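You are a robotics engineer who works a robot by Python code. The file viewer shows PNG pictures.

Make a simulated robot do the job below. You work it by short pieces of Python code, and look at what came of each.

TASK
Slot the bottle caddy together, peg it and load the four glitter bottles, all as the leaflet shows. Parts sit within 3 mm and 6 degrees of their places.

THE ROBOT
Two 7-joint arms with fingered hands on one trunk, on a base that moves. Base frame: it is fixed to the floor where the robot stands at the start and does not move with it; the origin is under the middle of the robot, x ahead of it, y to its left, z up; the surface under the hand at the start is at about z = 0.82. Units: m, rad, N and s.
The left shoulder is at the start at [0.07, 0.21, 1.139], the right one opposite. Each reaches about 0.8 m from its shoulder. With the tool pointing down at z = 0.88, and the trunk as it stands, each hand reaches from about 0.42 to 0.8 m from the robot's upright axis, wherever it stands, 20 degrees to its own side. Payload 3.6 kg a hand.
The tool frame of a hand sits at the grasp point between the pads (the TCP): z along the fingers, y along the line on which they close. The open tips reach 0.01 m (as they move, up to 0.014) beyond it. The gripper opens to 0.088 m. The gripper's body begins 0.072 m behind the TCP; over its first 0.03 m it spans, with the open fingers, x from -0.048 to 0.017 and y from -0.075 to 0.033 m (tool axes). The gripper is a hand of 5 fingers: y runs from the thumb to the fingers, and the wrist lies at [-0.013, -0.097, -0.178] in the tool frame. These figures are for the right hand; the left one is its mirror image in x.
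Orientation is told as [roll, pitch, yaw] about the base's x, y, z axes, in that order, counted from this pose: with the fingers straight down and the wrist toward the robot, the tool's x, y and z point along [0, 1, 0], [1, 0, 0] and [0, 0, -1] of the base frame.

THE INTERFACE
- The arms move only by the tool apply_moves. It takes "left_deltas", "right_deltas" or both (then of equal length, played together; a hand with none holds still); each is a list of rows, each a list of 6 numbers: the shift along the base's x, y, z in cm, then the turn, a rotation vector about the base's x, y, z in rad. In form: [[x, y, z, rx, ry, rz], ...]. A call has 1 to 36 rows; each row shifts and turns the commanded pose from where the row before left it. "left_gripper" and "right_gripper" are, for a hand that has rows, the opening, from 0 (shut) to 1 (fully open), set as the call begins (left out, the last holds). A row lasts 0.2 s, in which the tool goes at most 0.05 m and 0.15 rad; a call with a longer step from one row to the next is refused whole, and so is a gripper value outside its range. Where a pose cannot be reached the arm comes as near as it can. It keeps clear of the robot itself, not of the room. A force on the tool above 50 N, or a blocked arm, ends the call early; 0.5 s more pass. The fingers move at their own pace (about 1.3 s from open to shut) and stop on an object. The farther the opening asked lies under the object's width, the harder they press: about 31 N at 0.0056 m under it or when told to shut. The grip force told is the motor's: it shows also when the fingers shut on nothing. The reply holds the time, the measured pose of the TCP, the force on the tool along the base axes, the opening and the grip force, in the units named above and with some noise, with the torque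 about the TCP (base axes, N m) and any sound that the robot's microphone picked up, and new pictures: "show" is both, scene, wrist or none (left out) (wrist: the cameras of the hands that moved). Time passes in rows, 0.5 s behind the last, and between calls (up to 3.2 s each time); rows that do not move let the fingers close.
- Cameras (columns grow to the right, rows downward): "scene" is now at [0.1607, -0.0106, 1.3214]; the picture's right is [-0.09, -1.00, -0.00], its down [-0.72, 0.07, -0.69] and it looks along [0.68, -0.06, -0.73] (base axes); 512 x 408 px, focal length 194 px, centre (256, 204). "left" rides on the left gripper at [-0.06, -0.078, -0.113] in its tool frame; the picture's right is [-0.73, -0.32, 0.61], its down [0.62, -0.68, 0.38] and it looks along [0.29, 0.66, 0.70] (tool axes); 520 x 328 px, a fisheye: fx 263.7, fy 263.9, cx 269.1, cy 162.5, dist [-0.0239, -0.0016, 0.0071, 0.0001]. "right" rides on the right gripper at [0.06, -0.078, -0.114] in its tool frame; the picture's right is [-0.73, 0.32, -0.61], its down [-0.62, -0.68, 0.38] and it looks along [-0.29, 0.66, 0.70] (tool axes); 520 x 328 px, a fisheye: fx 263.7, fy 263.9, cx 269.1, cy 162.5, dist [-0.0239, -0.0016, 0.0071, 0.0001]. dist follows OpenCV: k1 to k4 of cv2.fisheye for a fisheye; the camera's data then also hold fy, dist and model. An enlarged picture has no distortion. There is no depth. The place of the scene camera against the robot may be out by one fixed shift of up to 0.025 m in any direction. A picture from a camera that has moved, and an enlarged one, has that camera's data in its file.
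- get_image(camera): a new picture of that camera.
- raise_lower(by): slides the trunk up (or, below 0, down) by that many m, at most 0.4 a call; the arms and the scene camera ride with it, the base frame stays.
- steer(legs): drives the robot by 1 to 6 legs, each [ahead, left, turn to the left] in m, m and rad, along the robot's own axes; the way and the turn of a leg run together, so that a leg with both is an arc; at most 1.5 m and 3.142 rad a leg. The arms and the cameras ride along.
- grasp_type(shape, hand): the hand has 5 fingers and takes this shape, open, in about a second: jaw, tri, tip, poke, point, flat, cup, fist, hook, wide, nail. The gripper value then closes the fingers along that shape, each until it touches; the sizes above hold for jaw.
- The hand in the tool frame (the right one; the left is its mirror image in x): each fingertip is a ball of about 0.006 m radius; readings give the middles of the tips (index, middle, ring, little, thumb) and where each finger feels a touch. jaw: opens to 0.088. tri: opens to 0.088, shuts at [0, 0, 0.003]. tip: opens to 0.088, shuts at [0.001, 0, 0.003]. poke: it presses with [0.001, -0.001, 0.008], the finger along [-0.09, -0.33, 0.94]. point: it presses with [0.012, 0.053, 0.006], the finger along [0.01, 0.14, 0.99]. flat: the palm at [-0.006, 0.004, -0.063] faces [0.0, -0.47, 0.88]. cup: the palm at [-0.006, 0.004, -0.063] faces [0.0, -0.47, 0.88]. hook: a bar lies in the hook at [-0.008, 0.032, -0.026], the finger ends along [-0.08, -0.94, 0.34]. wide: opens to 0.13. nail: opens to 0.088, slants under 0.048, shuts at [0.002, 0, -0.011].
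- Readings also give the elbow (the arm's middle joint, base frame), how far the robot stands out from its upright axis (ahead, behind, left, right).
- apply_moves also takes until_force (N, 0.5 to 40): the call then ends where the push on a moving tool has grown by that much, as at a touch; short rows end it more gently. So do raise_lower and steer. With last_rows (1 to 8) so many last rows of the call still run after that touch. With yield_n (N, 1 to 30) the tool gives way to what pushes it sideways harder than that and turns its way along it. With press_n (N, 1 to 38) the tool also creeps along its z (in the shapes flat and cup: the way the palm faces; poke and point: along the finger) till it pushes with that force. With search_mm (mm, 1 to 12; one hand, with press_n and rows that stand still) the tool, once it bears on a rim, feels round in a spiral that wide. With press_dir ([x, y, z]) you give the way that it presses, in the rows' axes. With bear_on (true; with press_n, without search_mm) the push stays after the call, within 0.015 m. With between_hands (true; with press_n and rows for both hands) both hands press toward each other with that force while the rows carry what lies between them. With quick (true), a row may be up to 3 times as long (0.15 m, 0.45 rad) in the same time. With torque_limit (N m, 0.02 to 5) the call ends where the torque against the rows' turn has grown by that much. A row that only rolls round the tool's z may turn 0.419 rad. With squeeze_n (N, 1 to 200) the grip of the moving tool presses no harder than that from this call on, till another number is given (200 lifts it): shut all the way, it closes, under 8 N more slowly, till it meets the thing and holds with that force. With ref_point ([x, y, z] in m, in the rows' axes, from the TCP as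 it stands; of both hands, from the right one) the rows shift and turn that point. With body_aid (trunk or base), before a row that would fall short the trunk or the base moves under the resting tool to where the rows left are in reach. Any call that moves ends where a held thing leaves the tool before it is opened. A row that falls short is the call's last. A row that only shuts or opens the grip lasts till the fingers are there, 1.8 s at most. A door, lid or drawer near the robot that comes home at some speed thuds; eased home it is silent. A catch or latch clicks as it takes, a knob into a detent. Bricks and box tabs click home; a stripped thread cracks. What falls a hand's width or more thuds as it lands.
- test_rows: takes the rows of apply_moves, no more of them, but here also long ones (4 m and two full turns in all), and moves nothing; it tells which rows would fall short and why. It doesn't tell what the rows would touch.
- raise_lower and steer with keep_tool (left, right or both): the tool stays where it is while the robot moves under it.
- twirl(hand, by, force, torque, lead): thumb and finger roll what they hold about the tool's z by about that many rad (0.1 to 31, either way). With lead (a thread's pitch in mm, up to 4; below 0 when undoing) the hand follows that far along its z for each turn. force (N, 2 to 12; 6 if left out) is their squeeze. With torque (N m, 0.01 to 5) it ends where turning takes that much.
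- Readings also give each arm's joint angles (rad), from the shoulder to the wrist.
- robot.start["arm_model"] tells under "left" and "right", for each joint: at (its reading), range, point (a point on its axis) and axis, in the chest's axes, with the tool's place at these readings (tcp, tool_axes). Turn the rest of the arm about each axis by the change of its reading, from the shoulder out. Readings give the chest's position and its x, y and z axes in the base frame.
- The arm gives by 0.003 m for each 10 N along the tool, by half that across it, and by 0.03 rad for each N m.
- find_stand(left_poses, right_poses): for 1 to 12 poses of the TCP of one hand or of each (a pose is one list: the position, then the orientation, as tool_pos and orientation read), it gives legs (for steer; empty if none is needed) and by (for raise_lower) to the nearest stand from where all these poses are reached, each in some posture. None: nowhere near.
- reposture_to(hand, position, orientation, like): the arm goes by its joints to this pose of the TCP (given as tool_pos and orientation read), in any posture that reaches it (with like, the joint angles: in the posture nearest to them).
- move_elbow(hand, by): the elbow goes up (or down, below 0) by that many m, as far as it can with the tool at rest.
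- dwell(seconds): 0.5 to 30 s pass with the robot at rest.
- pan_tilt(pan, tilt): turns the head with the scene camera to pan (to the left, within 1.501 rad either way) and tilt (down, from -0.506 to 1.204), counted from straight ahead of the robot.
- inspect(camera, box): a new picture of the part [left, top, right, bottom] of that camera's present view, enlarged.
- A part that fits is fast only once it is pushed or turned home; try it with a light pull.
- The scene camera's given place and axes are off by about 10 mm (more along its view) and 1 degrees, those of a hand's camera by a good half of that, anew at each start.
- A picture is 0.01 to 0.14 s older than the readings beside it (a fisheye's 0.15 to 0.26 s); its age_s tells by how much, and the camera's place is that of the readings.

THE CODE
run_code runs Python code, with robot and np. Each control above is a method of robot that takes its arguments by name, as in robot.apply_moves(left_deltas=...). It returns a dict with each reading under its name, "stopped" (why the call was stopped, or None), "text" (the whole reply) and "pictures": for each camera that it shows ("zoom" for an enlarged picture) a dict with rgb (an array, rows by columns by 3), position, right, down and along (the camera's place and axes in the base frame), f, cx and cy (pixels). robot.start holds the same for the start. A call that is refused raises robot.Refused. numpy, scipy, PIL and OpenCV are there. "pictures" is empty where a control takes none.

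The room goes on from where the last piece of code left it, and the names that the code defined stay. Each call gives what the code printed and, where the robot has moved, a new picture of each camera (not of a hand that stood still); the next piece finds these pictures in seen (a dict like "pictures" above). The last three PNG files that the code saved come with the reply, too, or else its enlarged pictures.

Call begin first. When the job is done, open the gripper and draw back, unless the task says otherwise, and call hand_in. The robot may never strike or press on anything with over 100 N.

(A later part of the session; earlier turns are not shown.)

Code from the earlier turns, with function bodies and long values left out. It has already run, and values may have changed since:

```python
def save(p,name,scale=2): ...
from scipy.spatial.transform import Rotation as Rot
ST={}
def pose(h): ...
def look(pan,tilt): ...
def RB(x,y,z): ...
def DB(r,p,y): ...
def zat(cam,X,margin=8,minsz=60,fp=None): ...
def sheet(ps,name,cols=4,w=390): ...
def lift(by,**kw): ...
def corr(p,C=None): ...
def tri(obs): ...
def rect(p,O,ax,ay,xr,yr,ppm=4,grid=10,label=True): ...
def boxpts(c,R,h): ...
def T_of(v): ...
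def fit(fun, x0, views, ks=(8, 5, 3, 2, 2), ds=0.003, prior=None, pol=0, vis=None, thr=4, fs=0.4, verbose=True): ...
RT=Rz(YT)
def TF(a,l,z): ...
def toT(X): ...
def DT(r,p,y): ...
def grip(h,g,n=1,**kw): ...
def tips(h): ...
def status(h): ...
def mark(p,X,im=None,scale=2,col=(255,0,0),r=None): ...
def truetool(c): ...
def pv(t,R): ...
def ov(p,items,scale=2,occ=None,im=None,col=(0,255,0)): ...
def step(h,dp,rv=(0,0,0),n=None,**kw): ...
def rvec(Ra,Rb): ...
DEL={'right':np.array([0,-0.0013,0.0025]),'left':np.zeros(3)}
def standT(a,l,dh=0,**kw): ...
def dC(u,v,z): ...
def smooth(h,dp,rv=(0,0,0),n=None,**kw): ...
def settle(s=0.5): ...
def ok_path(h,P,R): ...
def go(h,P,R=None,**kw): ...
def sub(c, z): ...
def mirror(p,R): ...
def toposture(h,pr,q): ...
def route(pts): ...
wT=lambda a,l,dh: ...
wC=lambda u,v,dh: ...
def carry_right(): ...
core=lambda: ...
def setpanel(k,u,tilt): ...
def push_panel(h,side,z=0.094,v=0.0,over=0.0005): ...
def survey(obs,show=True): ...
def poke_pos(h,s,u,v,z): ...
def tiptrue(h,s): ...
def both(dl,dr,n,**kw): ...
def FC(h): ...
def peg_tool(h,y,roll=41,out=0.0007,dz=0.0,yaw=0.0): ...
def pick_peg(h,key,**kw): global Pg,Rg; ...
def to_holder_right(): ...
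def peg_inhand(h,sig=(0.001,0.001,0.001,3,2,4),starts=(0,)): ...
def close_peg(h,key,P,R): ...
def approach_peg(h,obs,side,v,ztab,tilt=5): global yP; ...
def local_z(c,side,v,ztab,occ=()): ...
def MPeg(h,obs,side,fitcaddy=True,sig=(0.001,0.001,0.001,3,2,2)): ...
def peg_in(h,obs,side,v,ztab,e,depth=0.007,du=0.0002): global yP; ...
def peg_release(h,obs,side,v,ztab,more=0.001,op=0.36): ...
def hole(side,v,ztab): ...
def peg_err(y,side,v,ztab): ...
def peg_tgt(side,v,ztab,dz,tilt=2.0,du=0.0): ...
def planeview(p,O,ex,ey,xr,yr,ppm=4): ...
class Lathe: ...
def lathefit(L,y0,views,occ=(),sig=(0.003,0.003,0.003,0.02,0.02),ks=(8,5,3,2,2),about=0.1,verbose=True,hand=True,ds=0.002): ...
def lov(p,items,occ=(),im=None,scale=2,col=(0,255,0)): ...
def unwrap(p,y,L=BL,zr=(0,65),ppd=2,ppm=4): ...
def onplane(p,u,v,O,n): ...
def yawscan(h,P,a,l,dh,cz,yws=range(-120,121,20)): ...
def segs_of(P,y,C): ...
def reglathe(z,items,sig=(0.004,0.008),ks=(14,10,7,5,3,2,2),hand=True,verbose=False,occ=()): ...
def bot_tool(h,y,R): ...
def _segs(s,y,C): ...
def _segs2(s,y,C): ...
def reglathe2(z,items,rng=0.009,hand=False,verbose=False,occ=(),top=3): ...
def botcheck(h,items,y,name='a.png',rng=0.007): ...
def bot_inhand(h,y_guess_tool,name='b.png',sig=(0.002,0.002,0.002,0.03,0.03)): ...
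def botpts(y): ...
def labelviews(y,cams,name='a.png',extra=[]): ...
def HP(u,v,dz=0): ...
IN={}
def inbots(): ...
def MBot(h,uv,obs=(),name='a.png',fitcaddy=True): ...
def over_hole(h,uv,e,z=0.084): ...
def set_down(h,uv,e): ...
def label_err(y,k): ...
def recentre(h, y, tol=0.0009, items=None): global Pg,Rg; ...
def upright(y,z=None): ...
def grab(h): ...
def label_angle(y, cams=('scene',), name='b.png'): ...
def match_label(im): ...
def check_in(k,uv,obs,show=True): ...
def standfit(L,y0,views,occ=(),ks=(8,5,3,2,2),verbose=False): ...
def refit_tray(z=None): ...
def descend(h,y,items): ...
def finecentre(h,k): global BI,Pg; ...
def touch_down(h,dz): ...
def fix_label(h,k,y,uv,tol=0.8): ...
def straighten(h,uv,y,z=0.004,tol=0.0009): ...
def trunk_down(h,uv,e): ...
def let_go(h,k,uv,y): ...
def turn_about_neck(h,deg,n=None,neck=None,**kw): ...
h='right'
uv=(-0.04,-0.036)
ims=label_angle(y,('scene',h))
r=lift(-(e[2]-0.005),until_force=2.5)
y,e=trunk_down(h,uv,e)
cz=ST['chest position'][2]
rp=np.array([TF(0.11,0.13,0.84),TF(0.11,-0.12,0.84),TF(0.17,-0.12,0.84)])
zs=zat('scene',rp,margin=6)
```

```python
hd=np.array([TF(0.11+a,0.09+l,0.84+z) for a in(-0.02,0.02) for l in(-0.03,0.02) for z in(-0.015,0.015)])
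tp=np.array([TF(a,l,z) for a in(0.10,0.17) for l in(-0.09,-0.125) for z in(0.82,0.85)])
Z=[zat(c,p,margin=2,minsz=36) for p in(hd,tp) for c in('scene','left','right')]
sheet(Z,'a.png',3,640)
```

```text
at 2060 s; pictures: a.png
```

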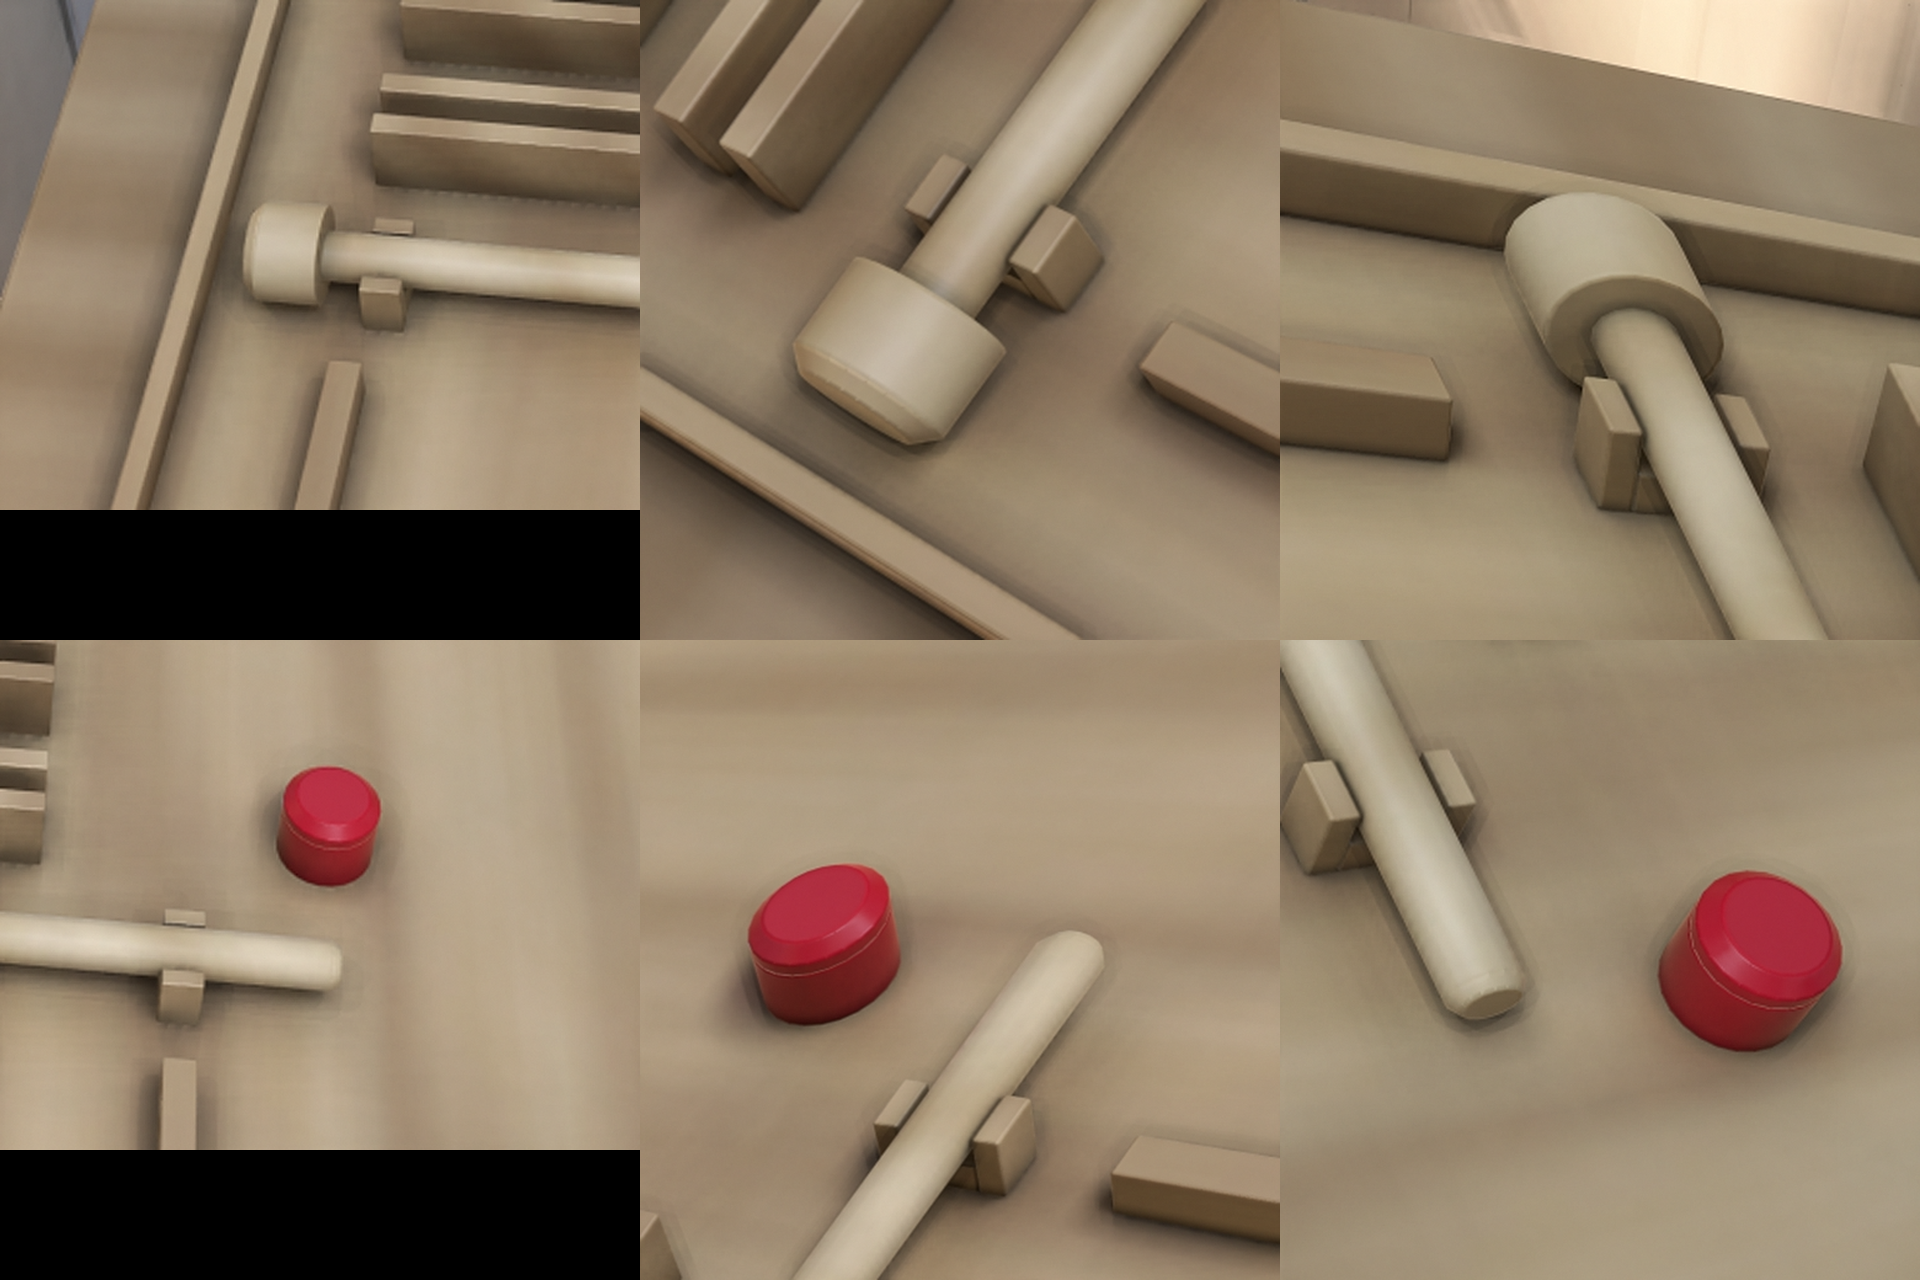

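```python
def mkrod(rs=6,rh=12,hl=18,L=198,ch=2.5,ct=1.8):
    return Lathe([(-hl,rh-ch),(-hl+ch,rh),(0,rh),(0.001,rs),(L-ct,rs),(L,rs-ct)],[(-hl,rh-ch),(-hl+ch,rh),(0,rh),(0.001,rs),(L,rs-ct)])
def mkcap(r=11,H=22,c=3):
    return Lathe([(0,r),(H-c,r),(H,r-c)],[(0,r),(H-c,r),(H,r-c)])
RROD=np.c_[RT[:,0],np.cross(-RT[:,1],RT[:,0]),-RT[:,1]]
whole=np.r_[hd,tp]; W=[zat(c,whole,margin=3) for c in('scene','left','right')]
yR=pv(TF(0.110,0.084,0.839),RROD); yC=pv(TF(0.156,-0.110,0.822),np.eye(3)); RD=mkrod(); CPM=mkcap()
yR=lathefit(RD,yR,[W[0]],ks=(10,7,5,3,2),sig=(0.003,0.0005,0.003,0.01,0.01)); yC=standfit(CPM,yC,[Z[3]],verbose=True); print(toT(T_of(yR)[0]),toT(T_of(yC)[0]))
CW=[corr(W[0])]+[reglathe2(w,[(RD,yR),(CPM,yC)],rng=0.009,verbose=True) for w in W[1:]]
VV=CW+[corr(Z[0]),sub(CW[1],Z[1]),sub(CW[2],Z[2]),corr(Z[3]),sub(CW[1],Z[4]),sub(CW[2],Z[5])]
def unpack(x):
    rd=mkrod(6+x[0],12+x[1],18+x[2],198+x[3],2.5+x[4],1.8+x[5]); cp=mkcap(11+x[6],22+x[7],3+x[8])
    t,R=T_of(yR); y1=pv(t+x[9:12]*1e-3,Rot.from_rotvec(R@np.r_[x[12:14]*0.01,0]).as_matrix()@R); y2=pv(T_of(yC)[0]+x[14:17]*1e-3,np.eye(3)); return rd,cp,y1,y2
def off(x,i): return np.zeros(3) if i%3==0 else x[17+3*(i%3-1):20+3*(i%3-1)]*1e-3
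def fun(x,i):
    rd,cp,y1,y2=unpack(x); C=np.array(VV[i]['position'])-off(x,i); return np.concatenate([rd.segs(y1,C),cp.segs(y2,C)])+off(x,i)
def vis(x,i,p,X):
    rd,cp,y1,y2=unpack(x); C=np.array(VV[i]['position'])-off(x,i); return ~rd.hides(y1,X-off(x,i),C)&~cp.hides(y2,X-off(x,i),C)
x=fit(fun,np.zeros(23),VV,ks=(10,7,5,3,2,2),ds=0.0015,vis=vis,prior=lambda x:x/np.r_[[3]*9,[4]*8,[3]*6])
print(np.round(x[:9]+[6,12,18,198,2.5,1.8,11,22,3],2),x[17:].round(1)); RD,CPM,yR,yC=unpack(x); print(toT(T_of(yR)[0])*1e3,T_of(yR)[1][:,2]@RT,toT(T_of(yC)[0])*1e3)
ims=[]
for i in range(3,9):
    c_=dict(VV[i]); c_['position']=np.array(c_['position'])-off(x,i); ims.append(lov(c_,[(RD,yR),(CPM,yC)]))
sheet(ims,'a.png',3,640)
```

```text
fit: ['scene 319/400 in 263 med 0.26']
fit: ['scene 45/94 in 26 med 0.57']
[0.1165 0.0858 0.8331] [ 0.1587 -0.1106  0.822 ]
fit: ['left 254/364 in 210 med 0.15']
fit: ['left 255/364 in 211 med 0.15']
fit: ['left 254/364 in 210 med 0.15']
fit: ['right 271/364 in 202 med 0.21']
fit: ['right 261/364 in 210 med 0.25']
fit: ['right 271/364 in 205 med 0.20']
fit: ['scene 543/666 in 460 med 0.23', 'left 546/670 in 484 med 0.18', 'right 537/662 in 448 med 0.22', 'scene 202/666 in 179 med 0.24', 'left 175/670 in 121 med 0.39', 'right 159/662 in 145 med 0.24', 'scene 247/666 in 200 med 0.28', 'left 244/670 in 180 med 0.42', 'right 233/662 in 161 med 0.33']
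[  5.96  12.09  18.01 198.28   2.69   1.45  11.91  21.17   3.05] [ 0.1  0.3  0.5  0.5  0.2 -0.6]
[115.9153  85.6743 833.9071] [-0.0054 -1.      0.0029] [ 160.4299 -111.6696  820.6107]
at 2060 s; pictures: a.png
```

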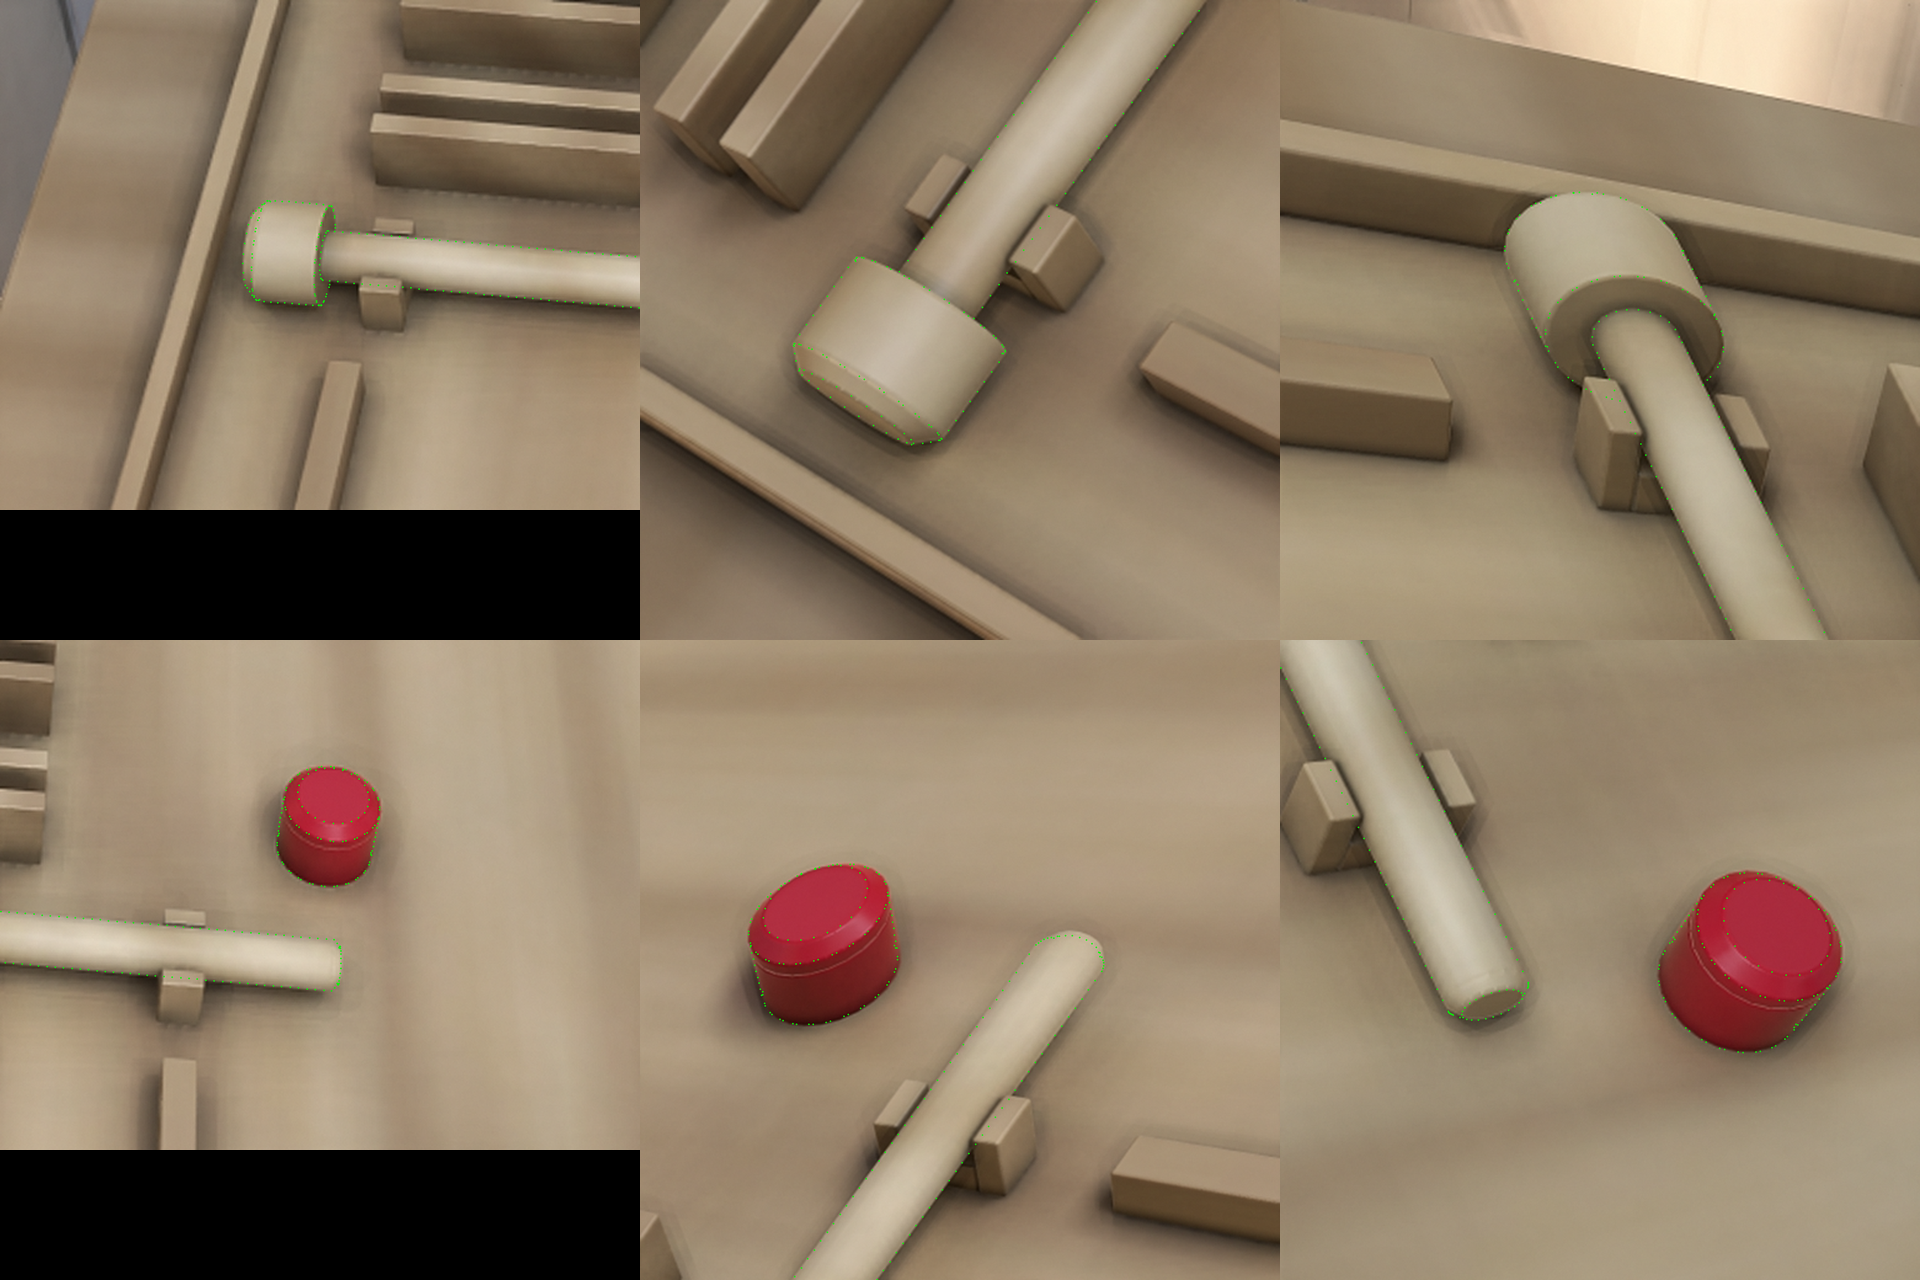

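```python
RD=mkrod(6,12,18,198,2.7,1.5); CPM=mkcap(12,21,3)
h='left'; SR=0.046; tR,RRr=T_of(yR); Rg=DT(0,0,-0.3); Pg=tR+RRr[:,2]*SR-Rg@(np.array([0,-0.0005,0.001])+DEL[h])
go('right',RB(0.52,-0.15,1.02),DB(10,-20,30))
grip(h,0.33,n=2,squeeze_n=6); go(h,Pg+[0,0,0.07],Rg); print(ok_path(h,Pg,Rg)[1][:60])
def rodcheck(h,items,box,name=None):
    settle(0.6); z=zat(h,box,margin=2); c=reglathe2(z,items,rng=0.008,top=2,hand=True); P,R=truetool(c); botcheck.c=c
    print('med %.2f n %d'%(c['med'],c['n']),'true-read',np.round((P-pose(h)[0])*1e3,1),'err(tool xy, z)',np.round(np.r_[((P-Pg)@Rg)[:2],(P-Pg)[2]]*1e3,1),np.degrees(rvec(Rg,R)@Rg).round(2))
    if name: save(lov(c,[i for i in items if isinstance(i[0],Lathe)],im=ov(c,[i for i in items if not isinstance(i[0],Lathe)])),name,0.8)
    return P,R
RI=[(RD,yR),(CPM,yC)]
P,R=rodcheck(h,RI,whole,'a.png')
```

```text
right at [0.6619 0.0068 1.0208] [  9.7 -19.9  39.2] err mm [0.5 0.1 0.8] deg 0.29 F [-0.2, 0.7, -0.4] q [1.707, 1.143, -1.97, 2.107, 0.82, -0.391, 0.958]
left at [0.6909 0.2554 0.9085] [ 0.1 -0.1  8.9] err mm [-3.1 -1.   0.5] deg 0.13 F [0.2, -0.6, -0.5] q [1.614, 0.483, -2.047, 1.651, 0.834, -0.963, 1.545]
every row is in reach
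left fingertips at the last pose, as n
med 0.26 n 257 true-read [ 4.5  1.2 -2.1] err(tool xy, z) [ 0.4  1.4 68.4] [ 0.62 -0.33  0.04]
at 2066 s; pictures: scene, right, left, a.png
```

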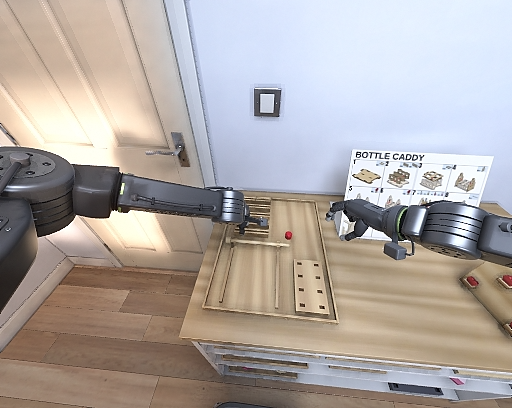

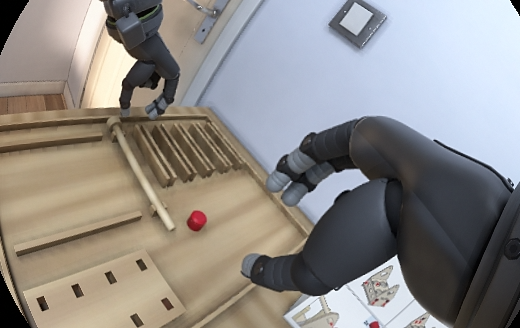

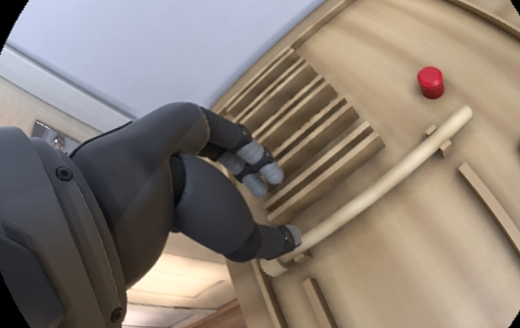

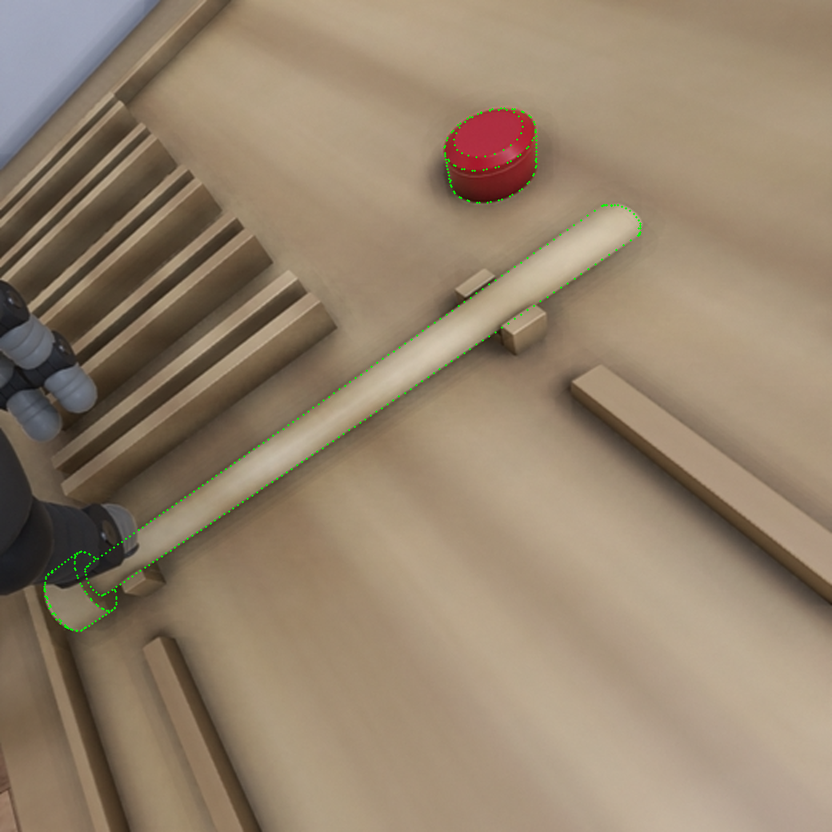

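```python
grip(h,0.28,n=2)
step(h,Pg+[0,0,0.025]-P,rvec(R,Rg),n=5); P,R=rodcheck(h,RI,whole); assert np.linalg.norm((P-Pg)[:2])<0.004
r=step(h,Pg+[0,0,0.008]-P,n=4,until_force=3); P,R=rodcheck(h,RI,whole); assert not r['stopped'] and np.linalg.norm((P-Pg)[:2])<0.004
r=step(h,Pg-P,n=3,until_force=3); P,R=rodcheck(h,RI,whole); print(r['stopped'])
for k in range(2):
    if np.linalg.norm((P-Pg)@Rg*[0.4,1,1])>0.0008: step(h,Pg-P,n=2); P,R=rodcheck(h,RI,whole)
T3=P+(tips(h)[[0,1,4]]+DEL[h])@R.T; print(((T3-tR)@RRr*1e3).round(1)); status(h)
bx=boxpts(Pg,np.eye(3),[0.025]*3); cr=reglathe2(zat('right',whole,margin=3),RI,hand=True); zr=sub(cr,zat('right',bx,margin=2,minsz=40)); zl=sub(botcheck.c,zat(h,bx,margin=2))
sheet([mark(p,T3,im=lov(p,RI),r=0.006) for p in(zl,zr)],'a.png',2,800)
```

```text
med 0.20 n 236 true-read [ 3.9 -0.1 -3.7] err(tool xy, z) [-0.5  0.  24.6] [ 0.04 -0.08  0.01]
med 0.13 n 217 true-read [ 3.3  0.4 -3.4] err(tool xy, z) [-0.2  0.   7.7] [-0.07 -0.07  0.04]
  >> stopped in row 3 (left hand): the force on the tool changed by as much as was asked
med 0.16 n 216 true-read [ 3.3  0.4 -3.4] err(tool xy, z) [-0.  -0.2  7.8] [-0.24  0.07 -0.09]
stopped in row 3 (left hand): the force on the tool changed by as much as was asked; the commanded pose now lies on the row's line, as far along as the tool got
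med 0.15 n 217 true-read [ 3.  -0.6 -1.8] err(tool xy, z) [-0.7  1.5  6.9] [-1.23  0.11 -0.03]
med 0.15 n 219 true-read [ 2.6 -0.2 -2.6] err(tool xy, z) [-0.9  1.   5.9] [-2.07  0.15 -0.01]
[[ 19.7   4.1  53.1]
 [ 20.4   4.4  39.1]
 [-17.6   3.7  46.4]]
left pos [0.6924 0.2558 0.8465] ori [ 0.5 -2.5  8.9] F [-1.08, 0.54, 26.74] T [0.31, -0.84, 0.03] gap 0.0258 grip 0.0 touch [None, [0.0074, 0.0301, 0.0003], None, None, None]
at 2075 s; pictures: scene, left, a.png
```

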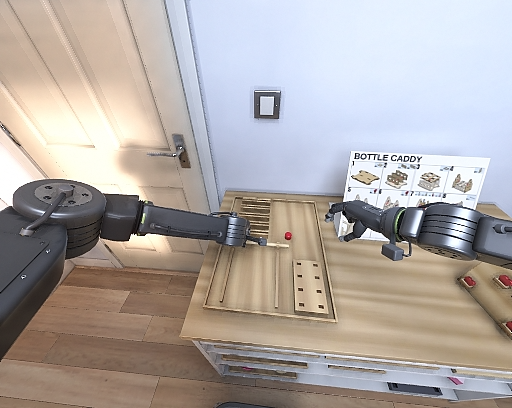

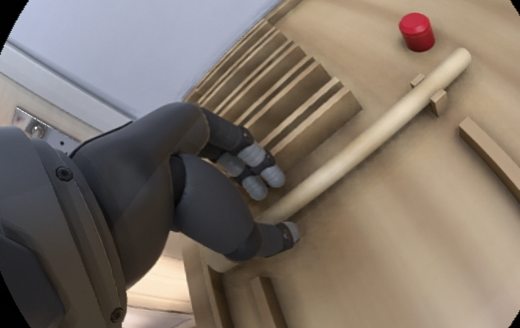

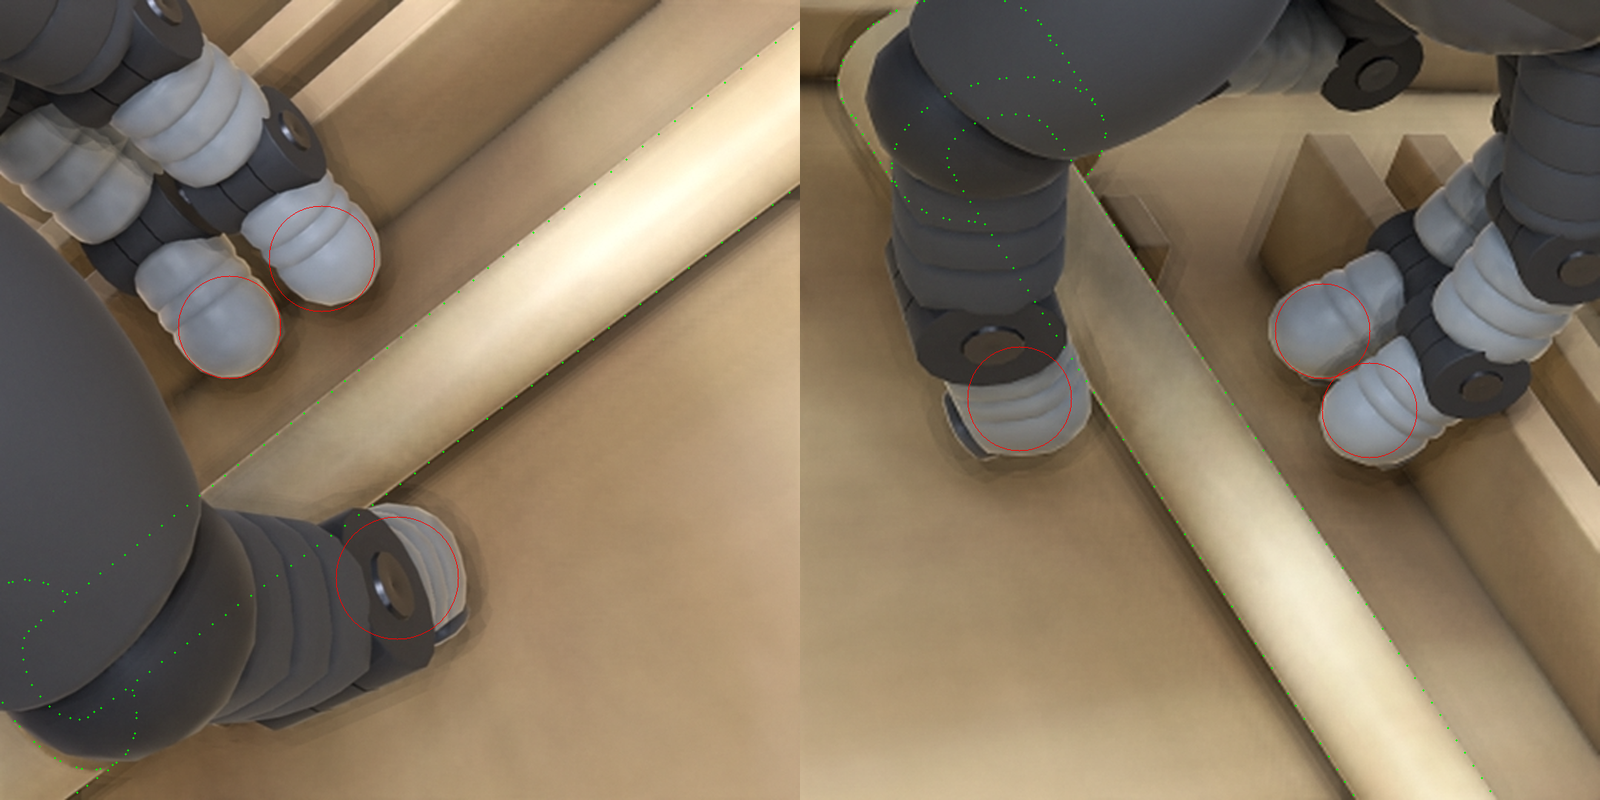

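```python
step(h,[0,0,0.022],n=4); settle(0.6); status(h); print(tips(h)[[0,1,4]])
zs2=zat('scene',whole,margin=3); y2=lathefit(RD,yR,[zs2],sig=(0.002,0.0001,0.002,0.003,0.003)); print((T_of(y2)[0]-tR)@RT*1e3); c2=standfit(CPM,yC,[zs2]); print((T_of(c2)[0]-T_of(yC)[0])@RT*1e3)
# rack wall's top front edge
print(toT(tri([(sub(cr,Z[2]),0,0)])[0]) if False else '')
cl=CW[1]; ims=[rect(p,TF(0,0,z),-RT[:,1],RT[:,0],(-100,-40),(100,180),ppm=7) for z in(0.840,0.843) for p in(W[0],CW[1],CW[2])]
sheet(ims,'a.png',3,560)
```

```text
left pos [0.6902 0.2575 0.8558] ori [ 0.2 -0.4  8.9] F [-0.06, 0.06, -0.07] T [0.0, 0.0, 0.02] gap 0.0257 grip 0.0 touch None
[[-0.0062  0.018   0.0034]
 [ 0.0059  0.0181  0.0033]
 [ 0.0005 -0.0193  0.0025]]
fit: ['scene 205/400 in 168 med 0.26']
[ 0.0404 -0.0303  0.048 ]
[ 0.1337 -0.1248  0.    ]
at 2077 s; pictures: scene, left, a.png
```

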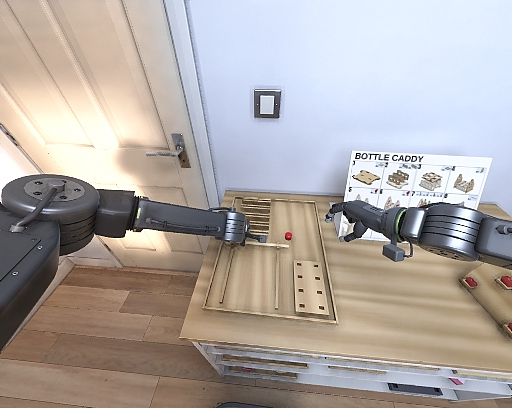

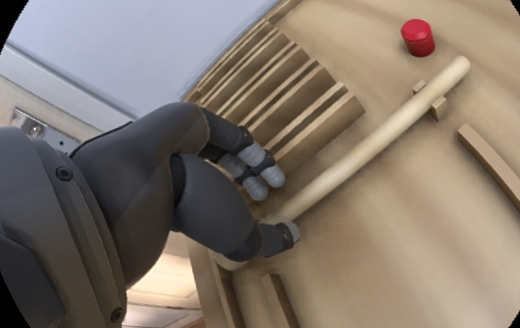

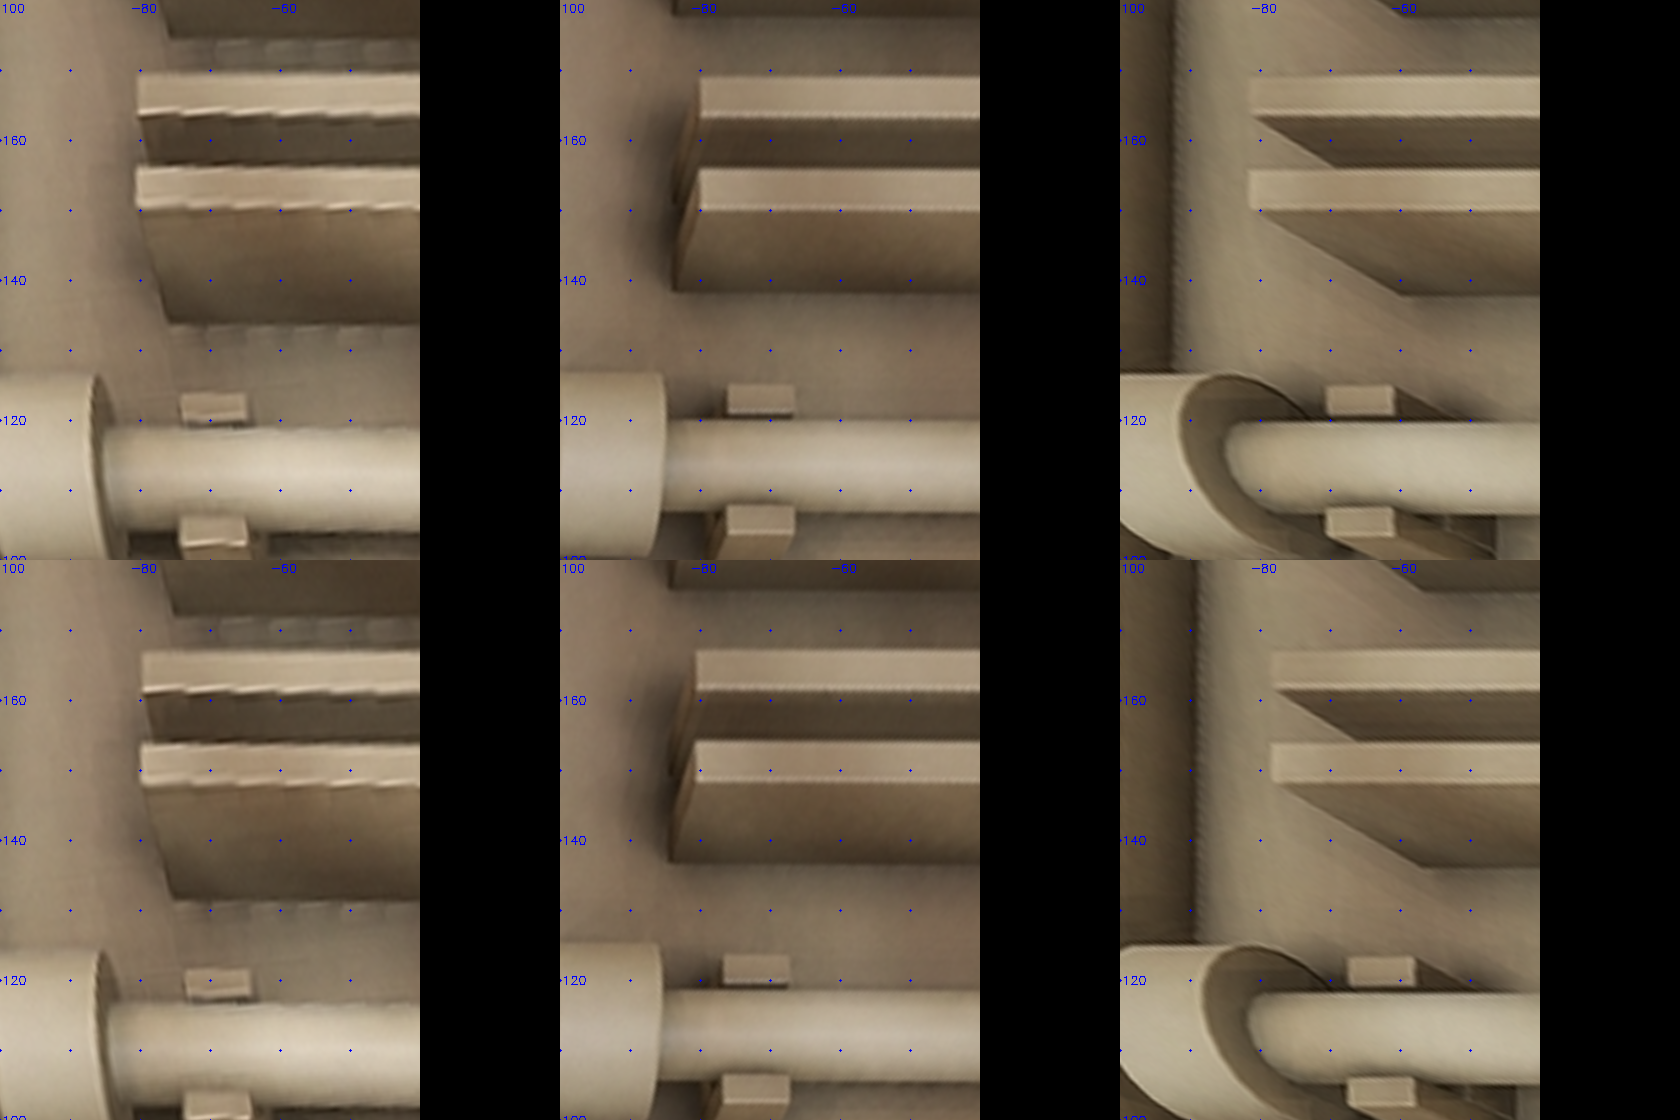

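```python
Rg=DT(0,-10,-0.3); print(Rg[:,2]@RT)
Pg=tR+RRr[:,2]*SR-Rg@(np.array([0,0.0005,0.0025])+DEL[h])
grip(h,0.21,n=2); P,R=rodcheck(h,RI,whole); print(tips(h)[[0,1,4]])
step(h,Pg+[0,0,0.018]-P,rvec(R,Rg),n=5); P,R=rodcheck(h,RI,whole)
def creep(h,dzs,check,tol=0.0012):
    P,R=check()
    for dz in dzs:
        for k in range(3):
            if np.linalg.norm((P-Pg)[:2])<tol: break
            r=step(h,np.r_[(Pg-P)[:2],0],n=2,until_force=3); P,R=check()
            if r['stopped']: return P,R,False
        r=step(h,Pg+[0,0,dz]-P,n=3,until_force=2.5); P,R=check(); print('F',FC(h),ST[h+'_touch'])
        if r['stopped'] or np.abs(FC(h)).max()>2: return P,R,False
    return P,R,True
def rodviews(P,R):
    T3=P+(tips(h)[[0,1,4]]+DEL[h])@R.T; print(((T3-tR)@RRr*1e3).round(1)); status(h)
    bx=boxpts(Pg,np.eye(3),[0.025]*3); zr=sub(cr,zat('right',bx,margin=2,minsz=40)); zl=sub(botcheck.c,zat(h,bx,margin=2))
    sheet([mark(p,T3,im=lov(p,RI),r=0.006) for p in(zl,zr)],'a.png',2,800)
P,R,ok=creep(h,[0.010,0.004],lambda:rodcheck(h,RI,whole)); print(ok); rodviews(P,R)
```

```text
[ 0.1736 -0.0009 -0.9848]
med 0.17 n 226 true-read [ 2.9 -1.  -2.7] err(tool xy, z) [ 0.2  3.4 13.4] [9.71 0.13 0.01]
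[[-0.0066  0.0142  0.0029]
 [ 0.0071  0.0157  0.0039]
 [-0.0005 -0.0159  0.0014]]
med 0.18 n 228 true-read [ 2.7  0.1 -3.2] err(tool xy, z) [ 0.6  2.7 18.2] [ 0.19 -0.24 -0.11]
med 0.20 n 229 true-read [ 2.6 -0.  -3.2] err(tool xy, z) [ 0.4  2.7 18.3] [ 0.16 -0.17 -0.14]
med 0.23 n 217 true-read [ 3.   0.4 -2.9] err(tool xy, z) [-0.5  1.5  9.4] [ 0.26 -0.26 -0.09]
F [-0.  -0.1 -0.4] None
med 0.27 n 217 true-read [ 4.2  0.1 -2.6] err(tool xy, z) [0.1 0.2 4.1] [ 0.23 -0.21 -0.06]
F [-0.1  0.2 -0.1] None
True
[[ 13.    6.   52.6]
 [ 14.7   5.3  38.9]
 [-16.9   2.4  46.5]]
left pos [0.6873 0.2559 0.8461] ori [  0.2 -10.3   9. ] F [0.12, 0.15, -0.14] T [-0.04, -0.02, 0.03] gap 0.0188 grip 0.1 touch None
at 2085 s; pictures: scene, left, a.png
```

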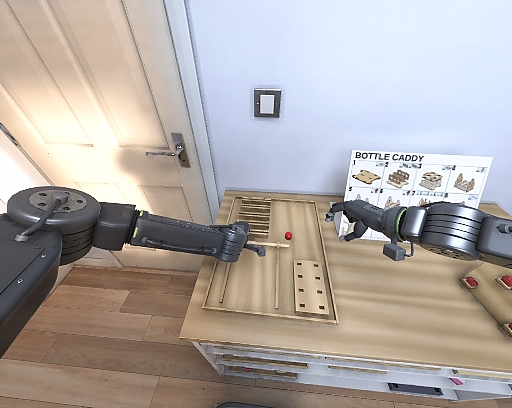

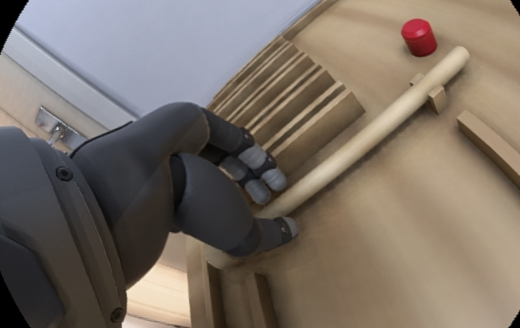

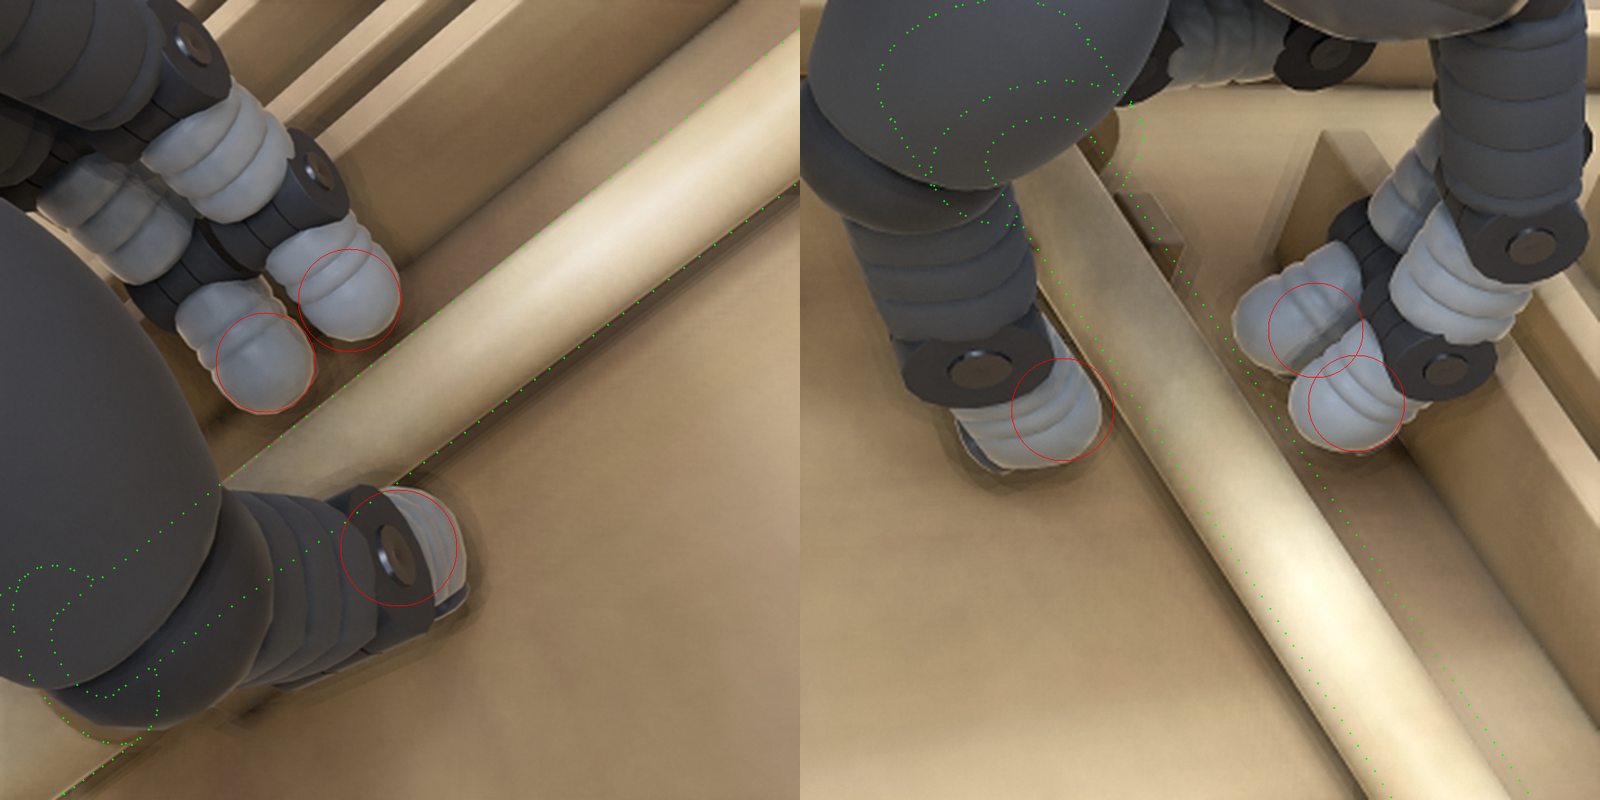

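```python
P,R,ok=creep(h,[0.0],lambda:rodcheck(h,RI,whole),tol=0.002); print(ok)
cr=reglathe2(zat('right',whole,margin=3),RI,hand=True); rodviews(P,R)
```

```text
med 0.27 n 217 true-read [ 4.3  0.3 -2.7] err(tool xy, z) [0.2 0.3 4.1] [ 0.29 -0.29 -0.01]
med 0.27 n 215 true-read [ 2.6  0.2 -3.1] err(tool xy, z) [ 0.   0.3 -0. ] [ 0.11 -0.19 -0.06]
F [ 0.  -0.1  0.2] None
True
[[ 13.9   1.9  52.6]
 [ 15.5   1.2  38.9]
 [-16.   -1.8  46.5]]
left pos [0.6898 0.2559 0.8425] ori [  0.2 -10.3   9. ] F [-0.09, -0.06, 0.22] T [-0.02, 0.02, 0.01] gap 0.0188 grip 0.1 touch None
at 2087 s; pictures: scene, left, a.png
```

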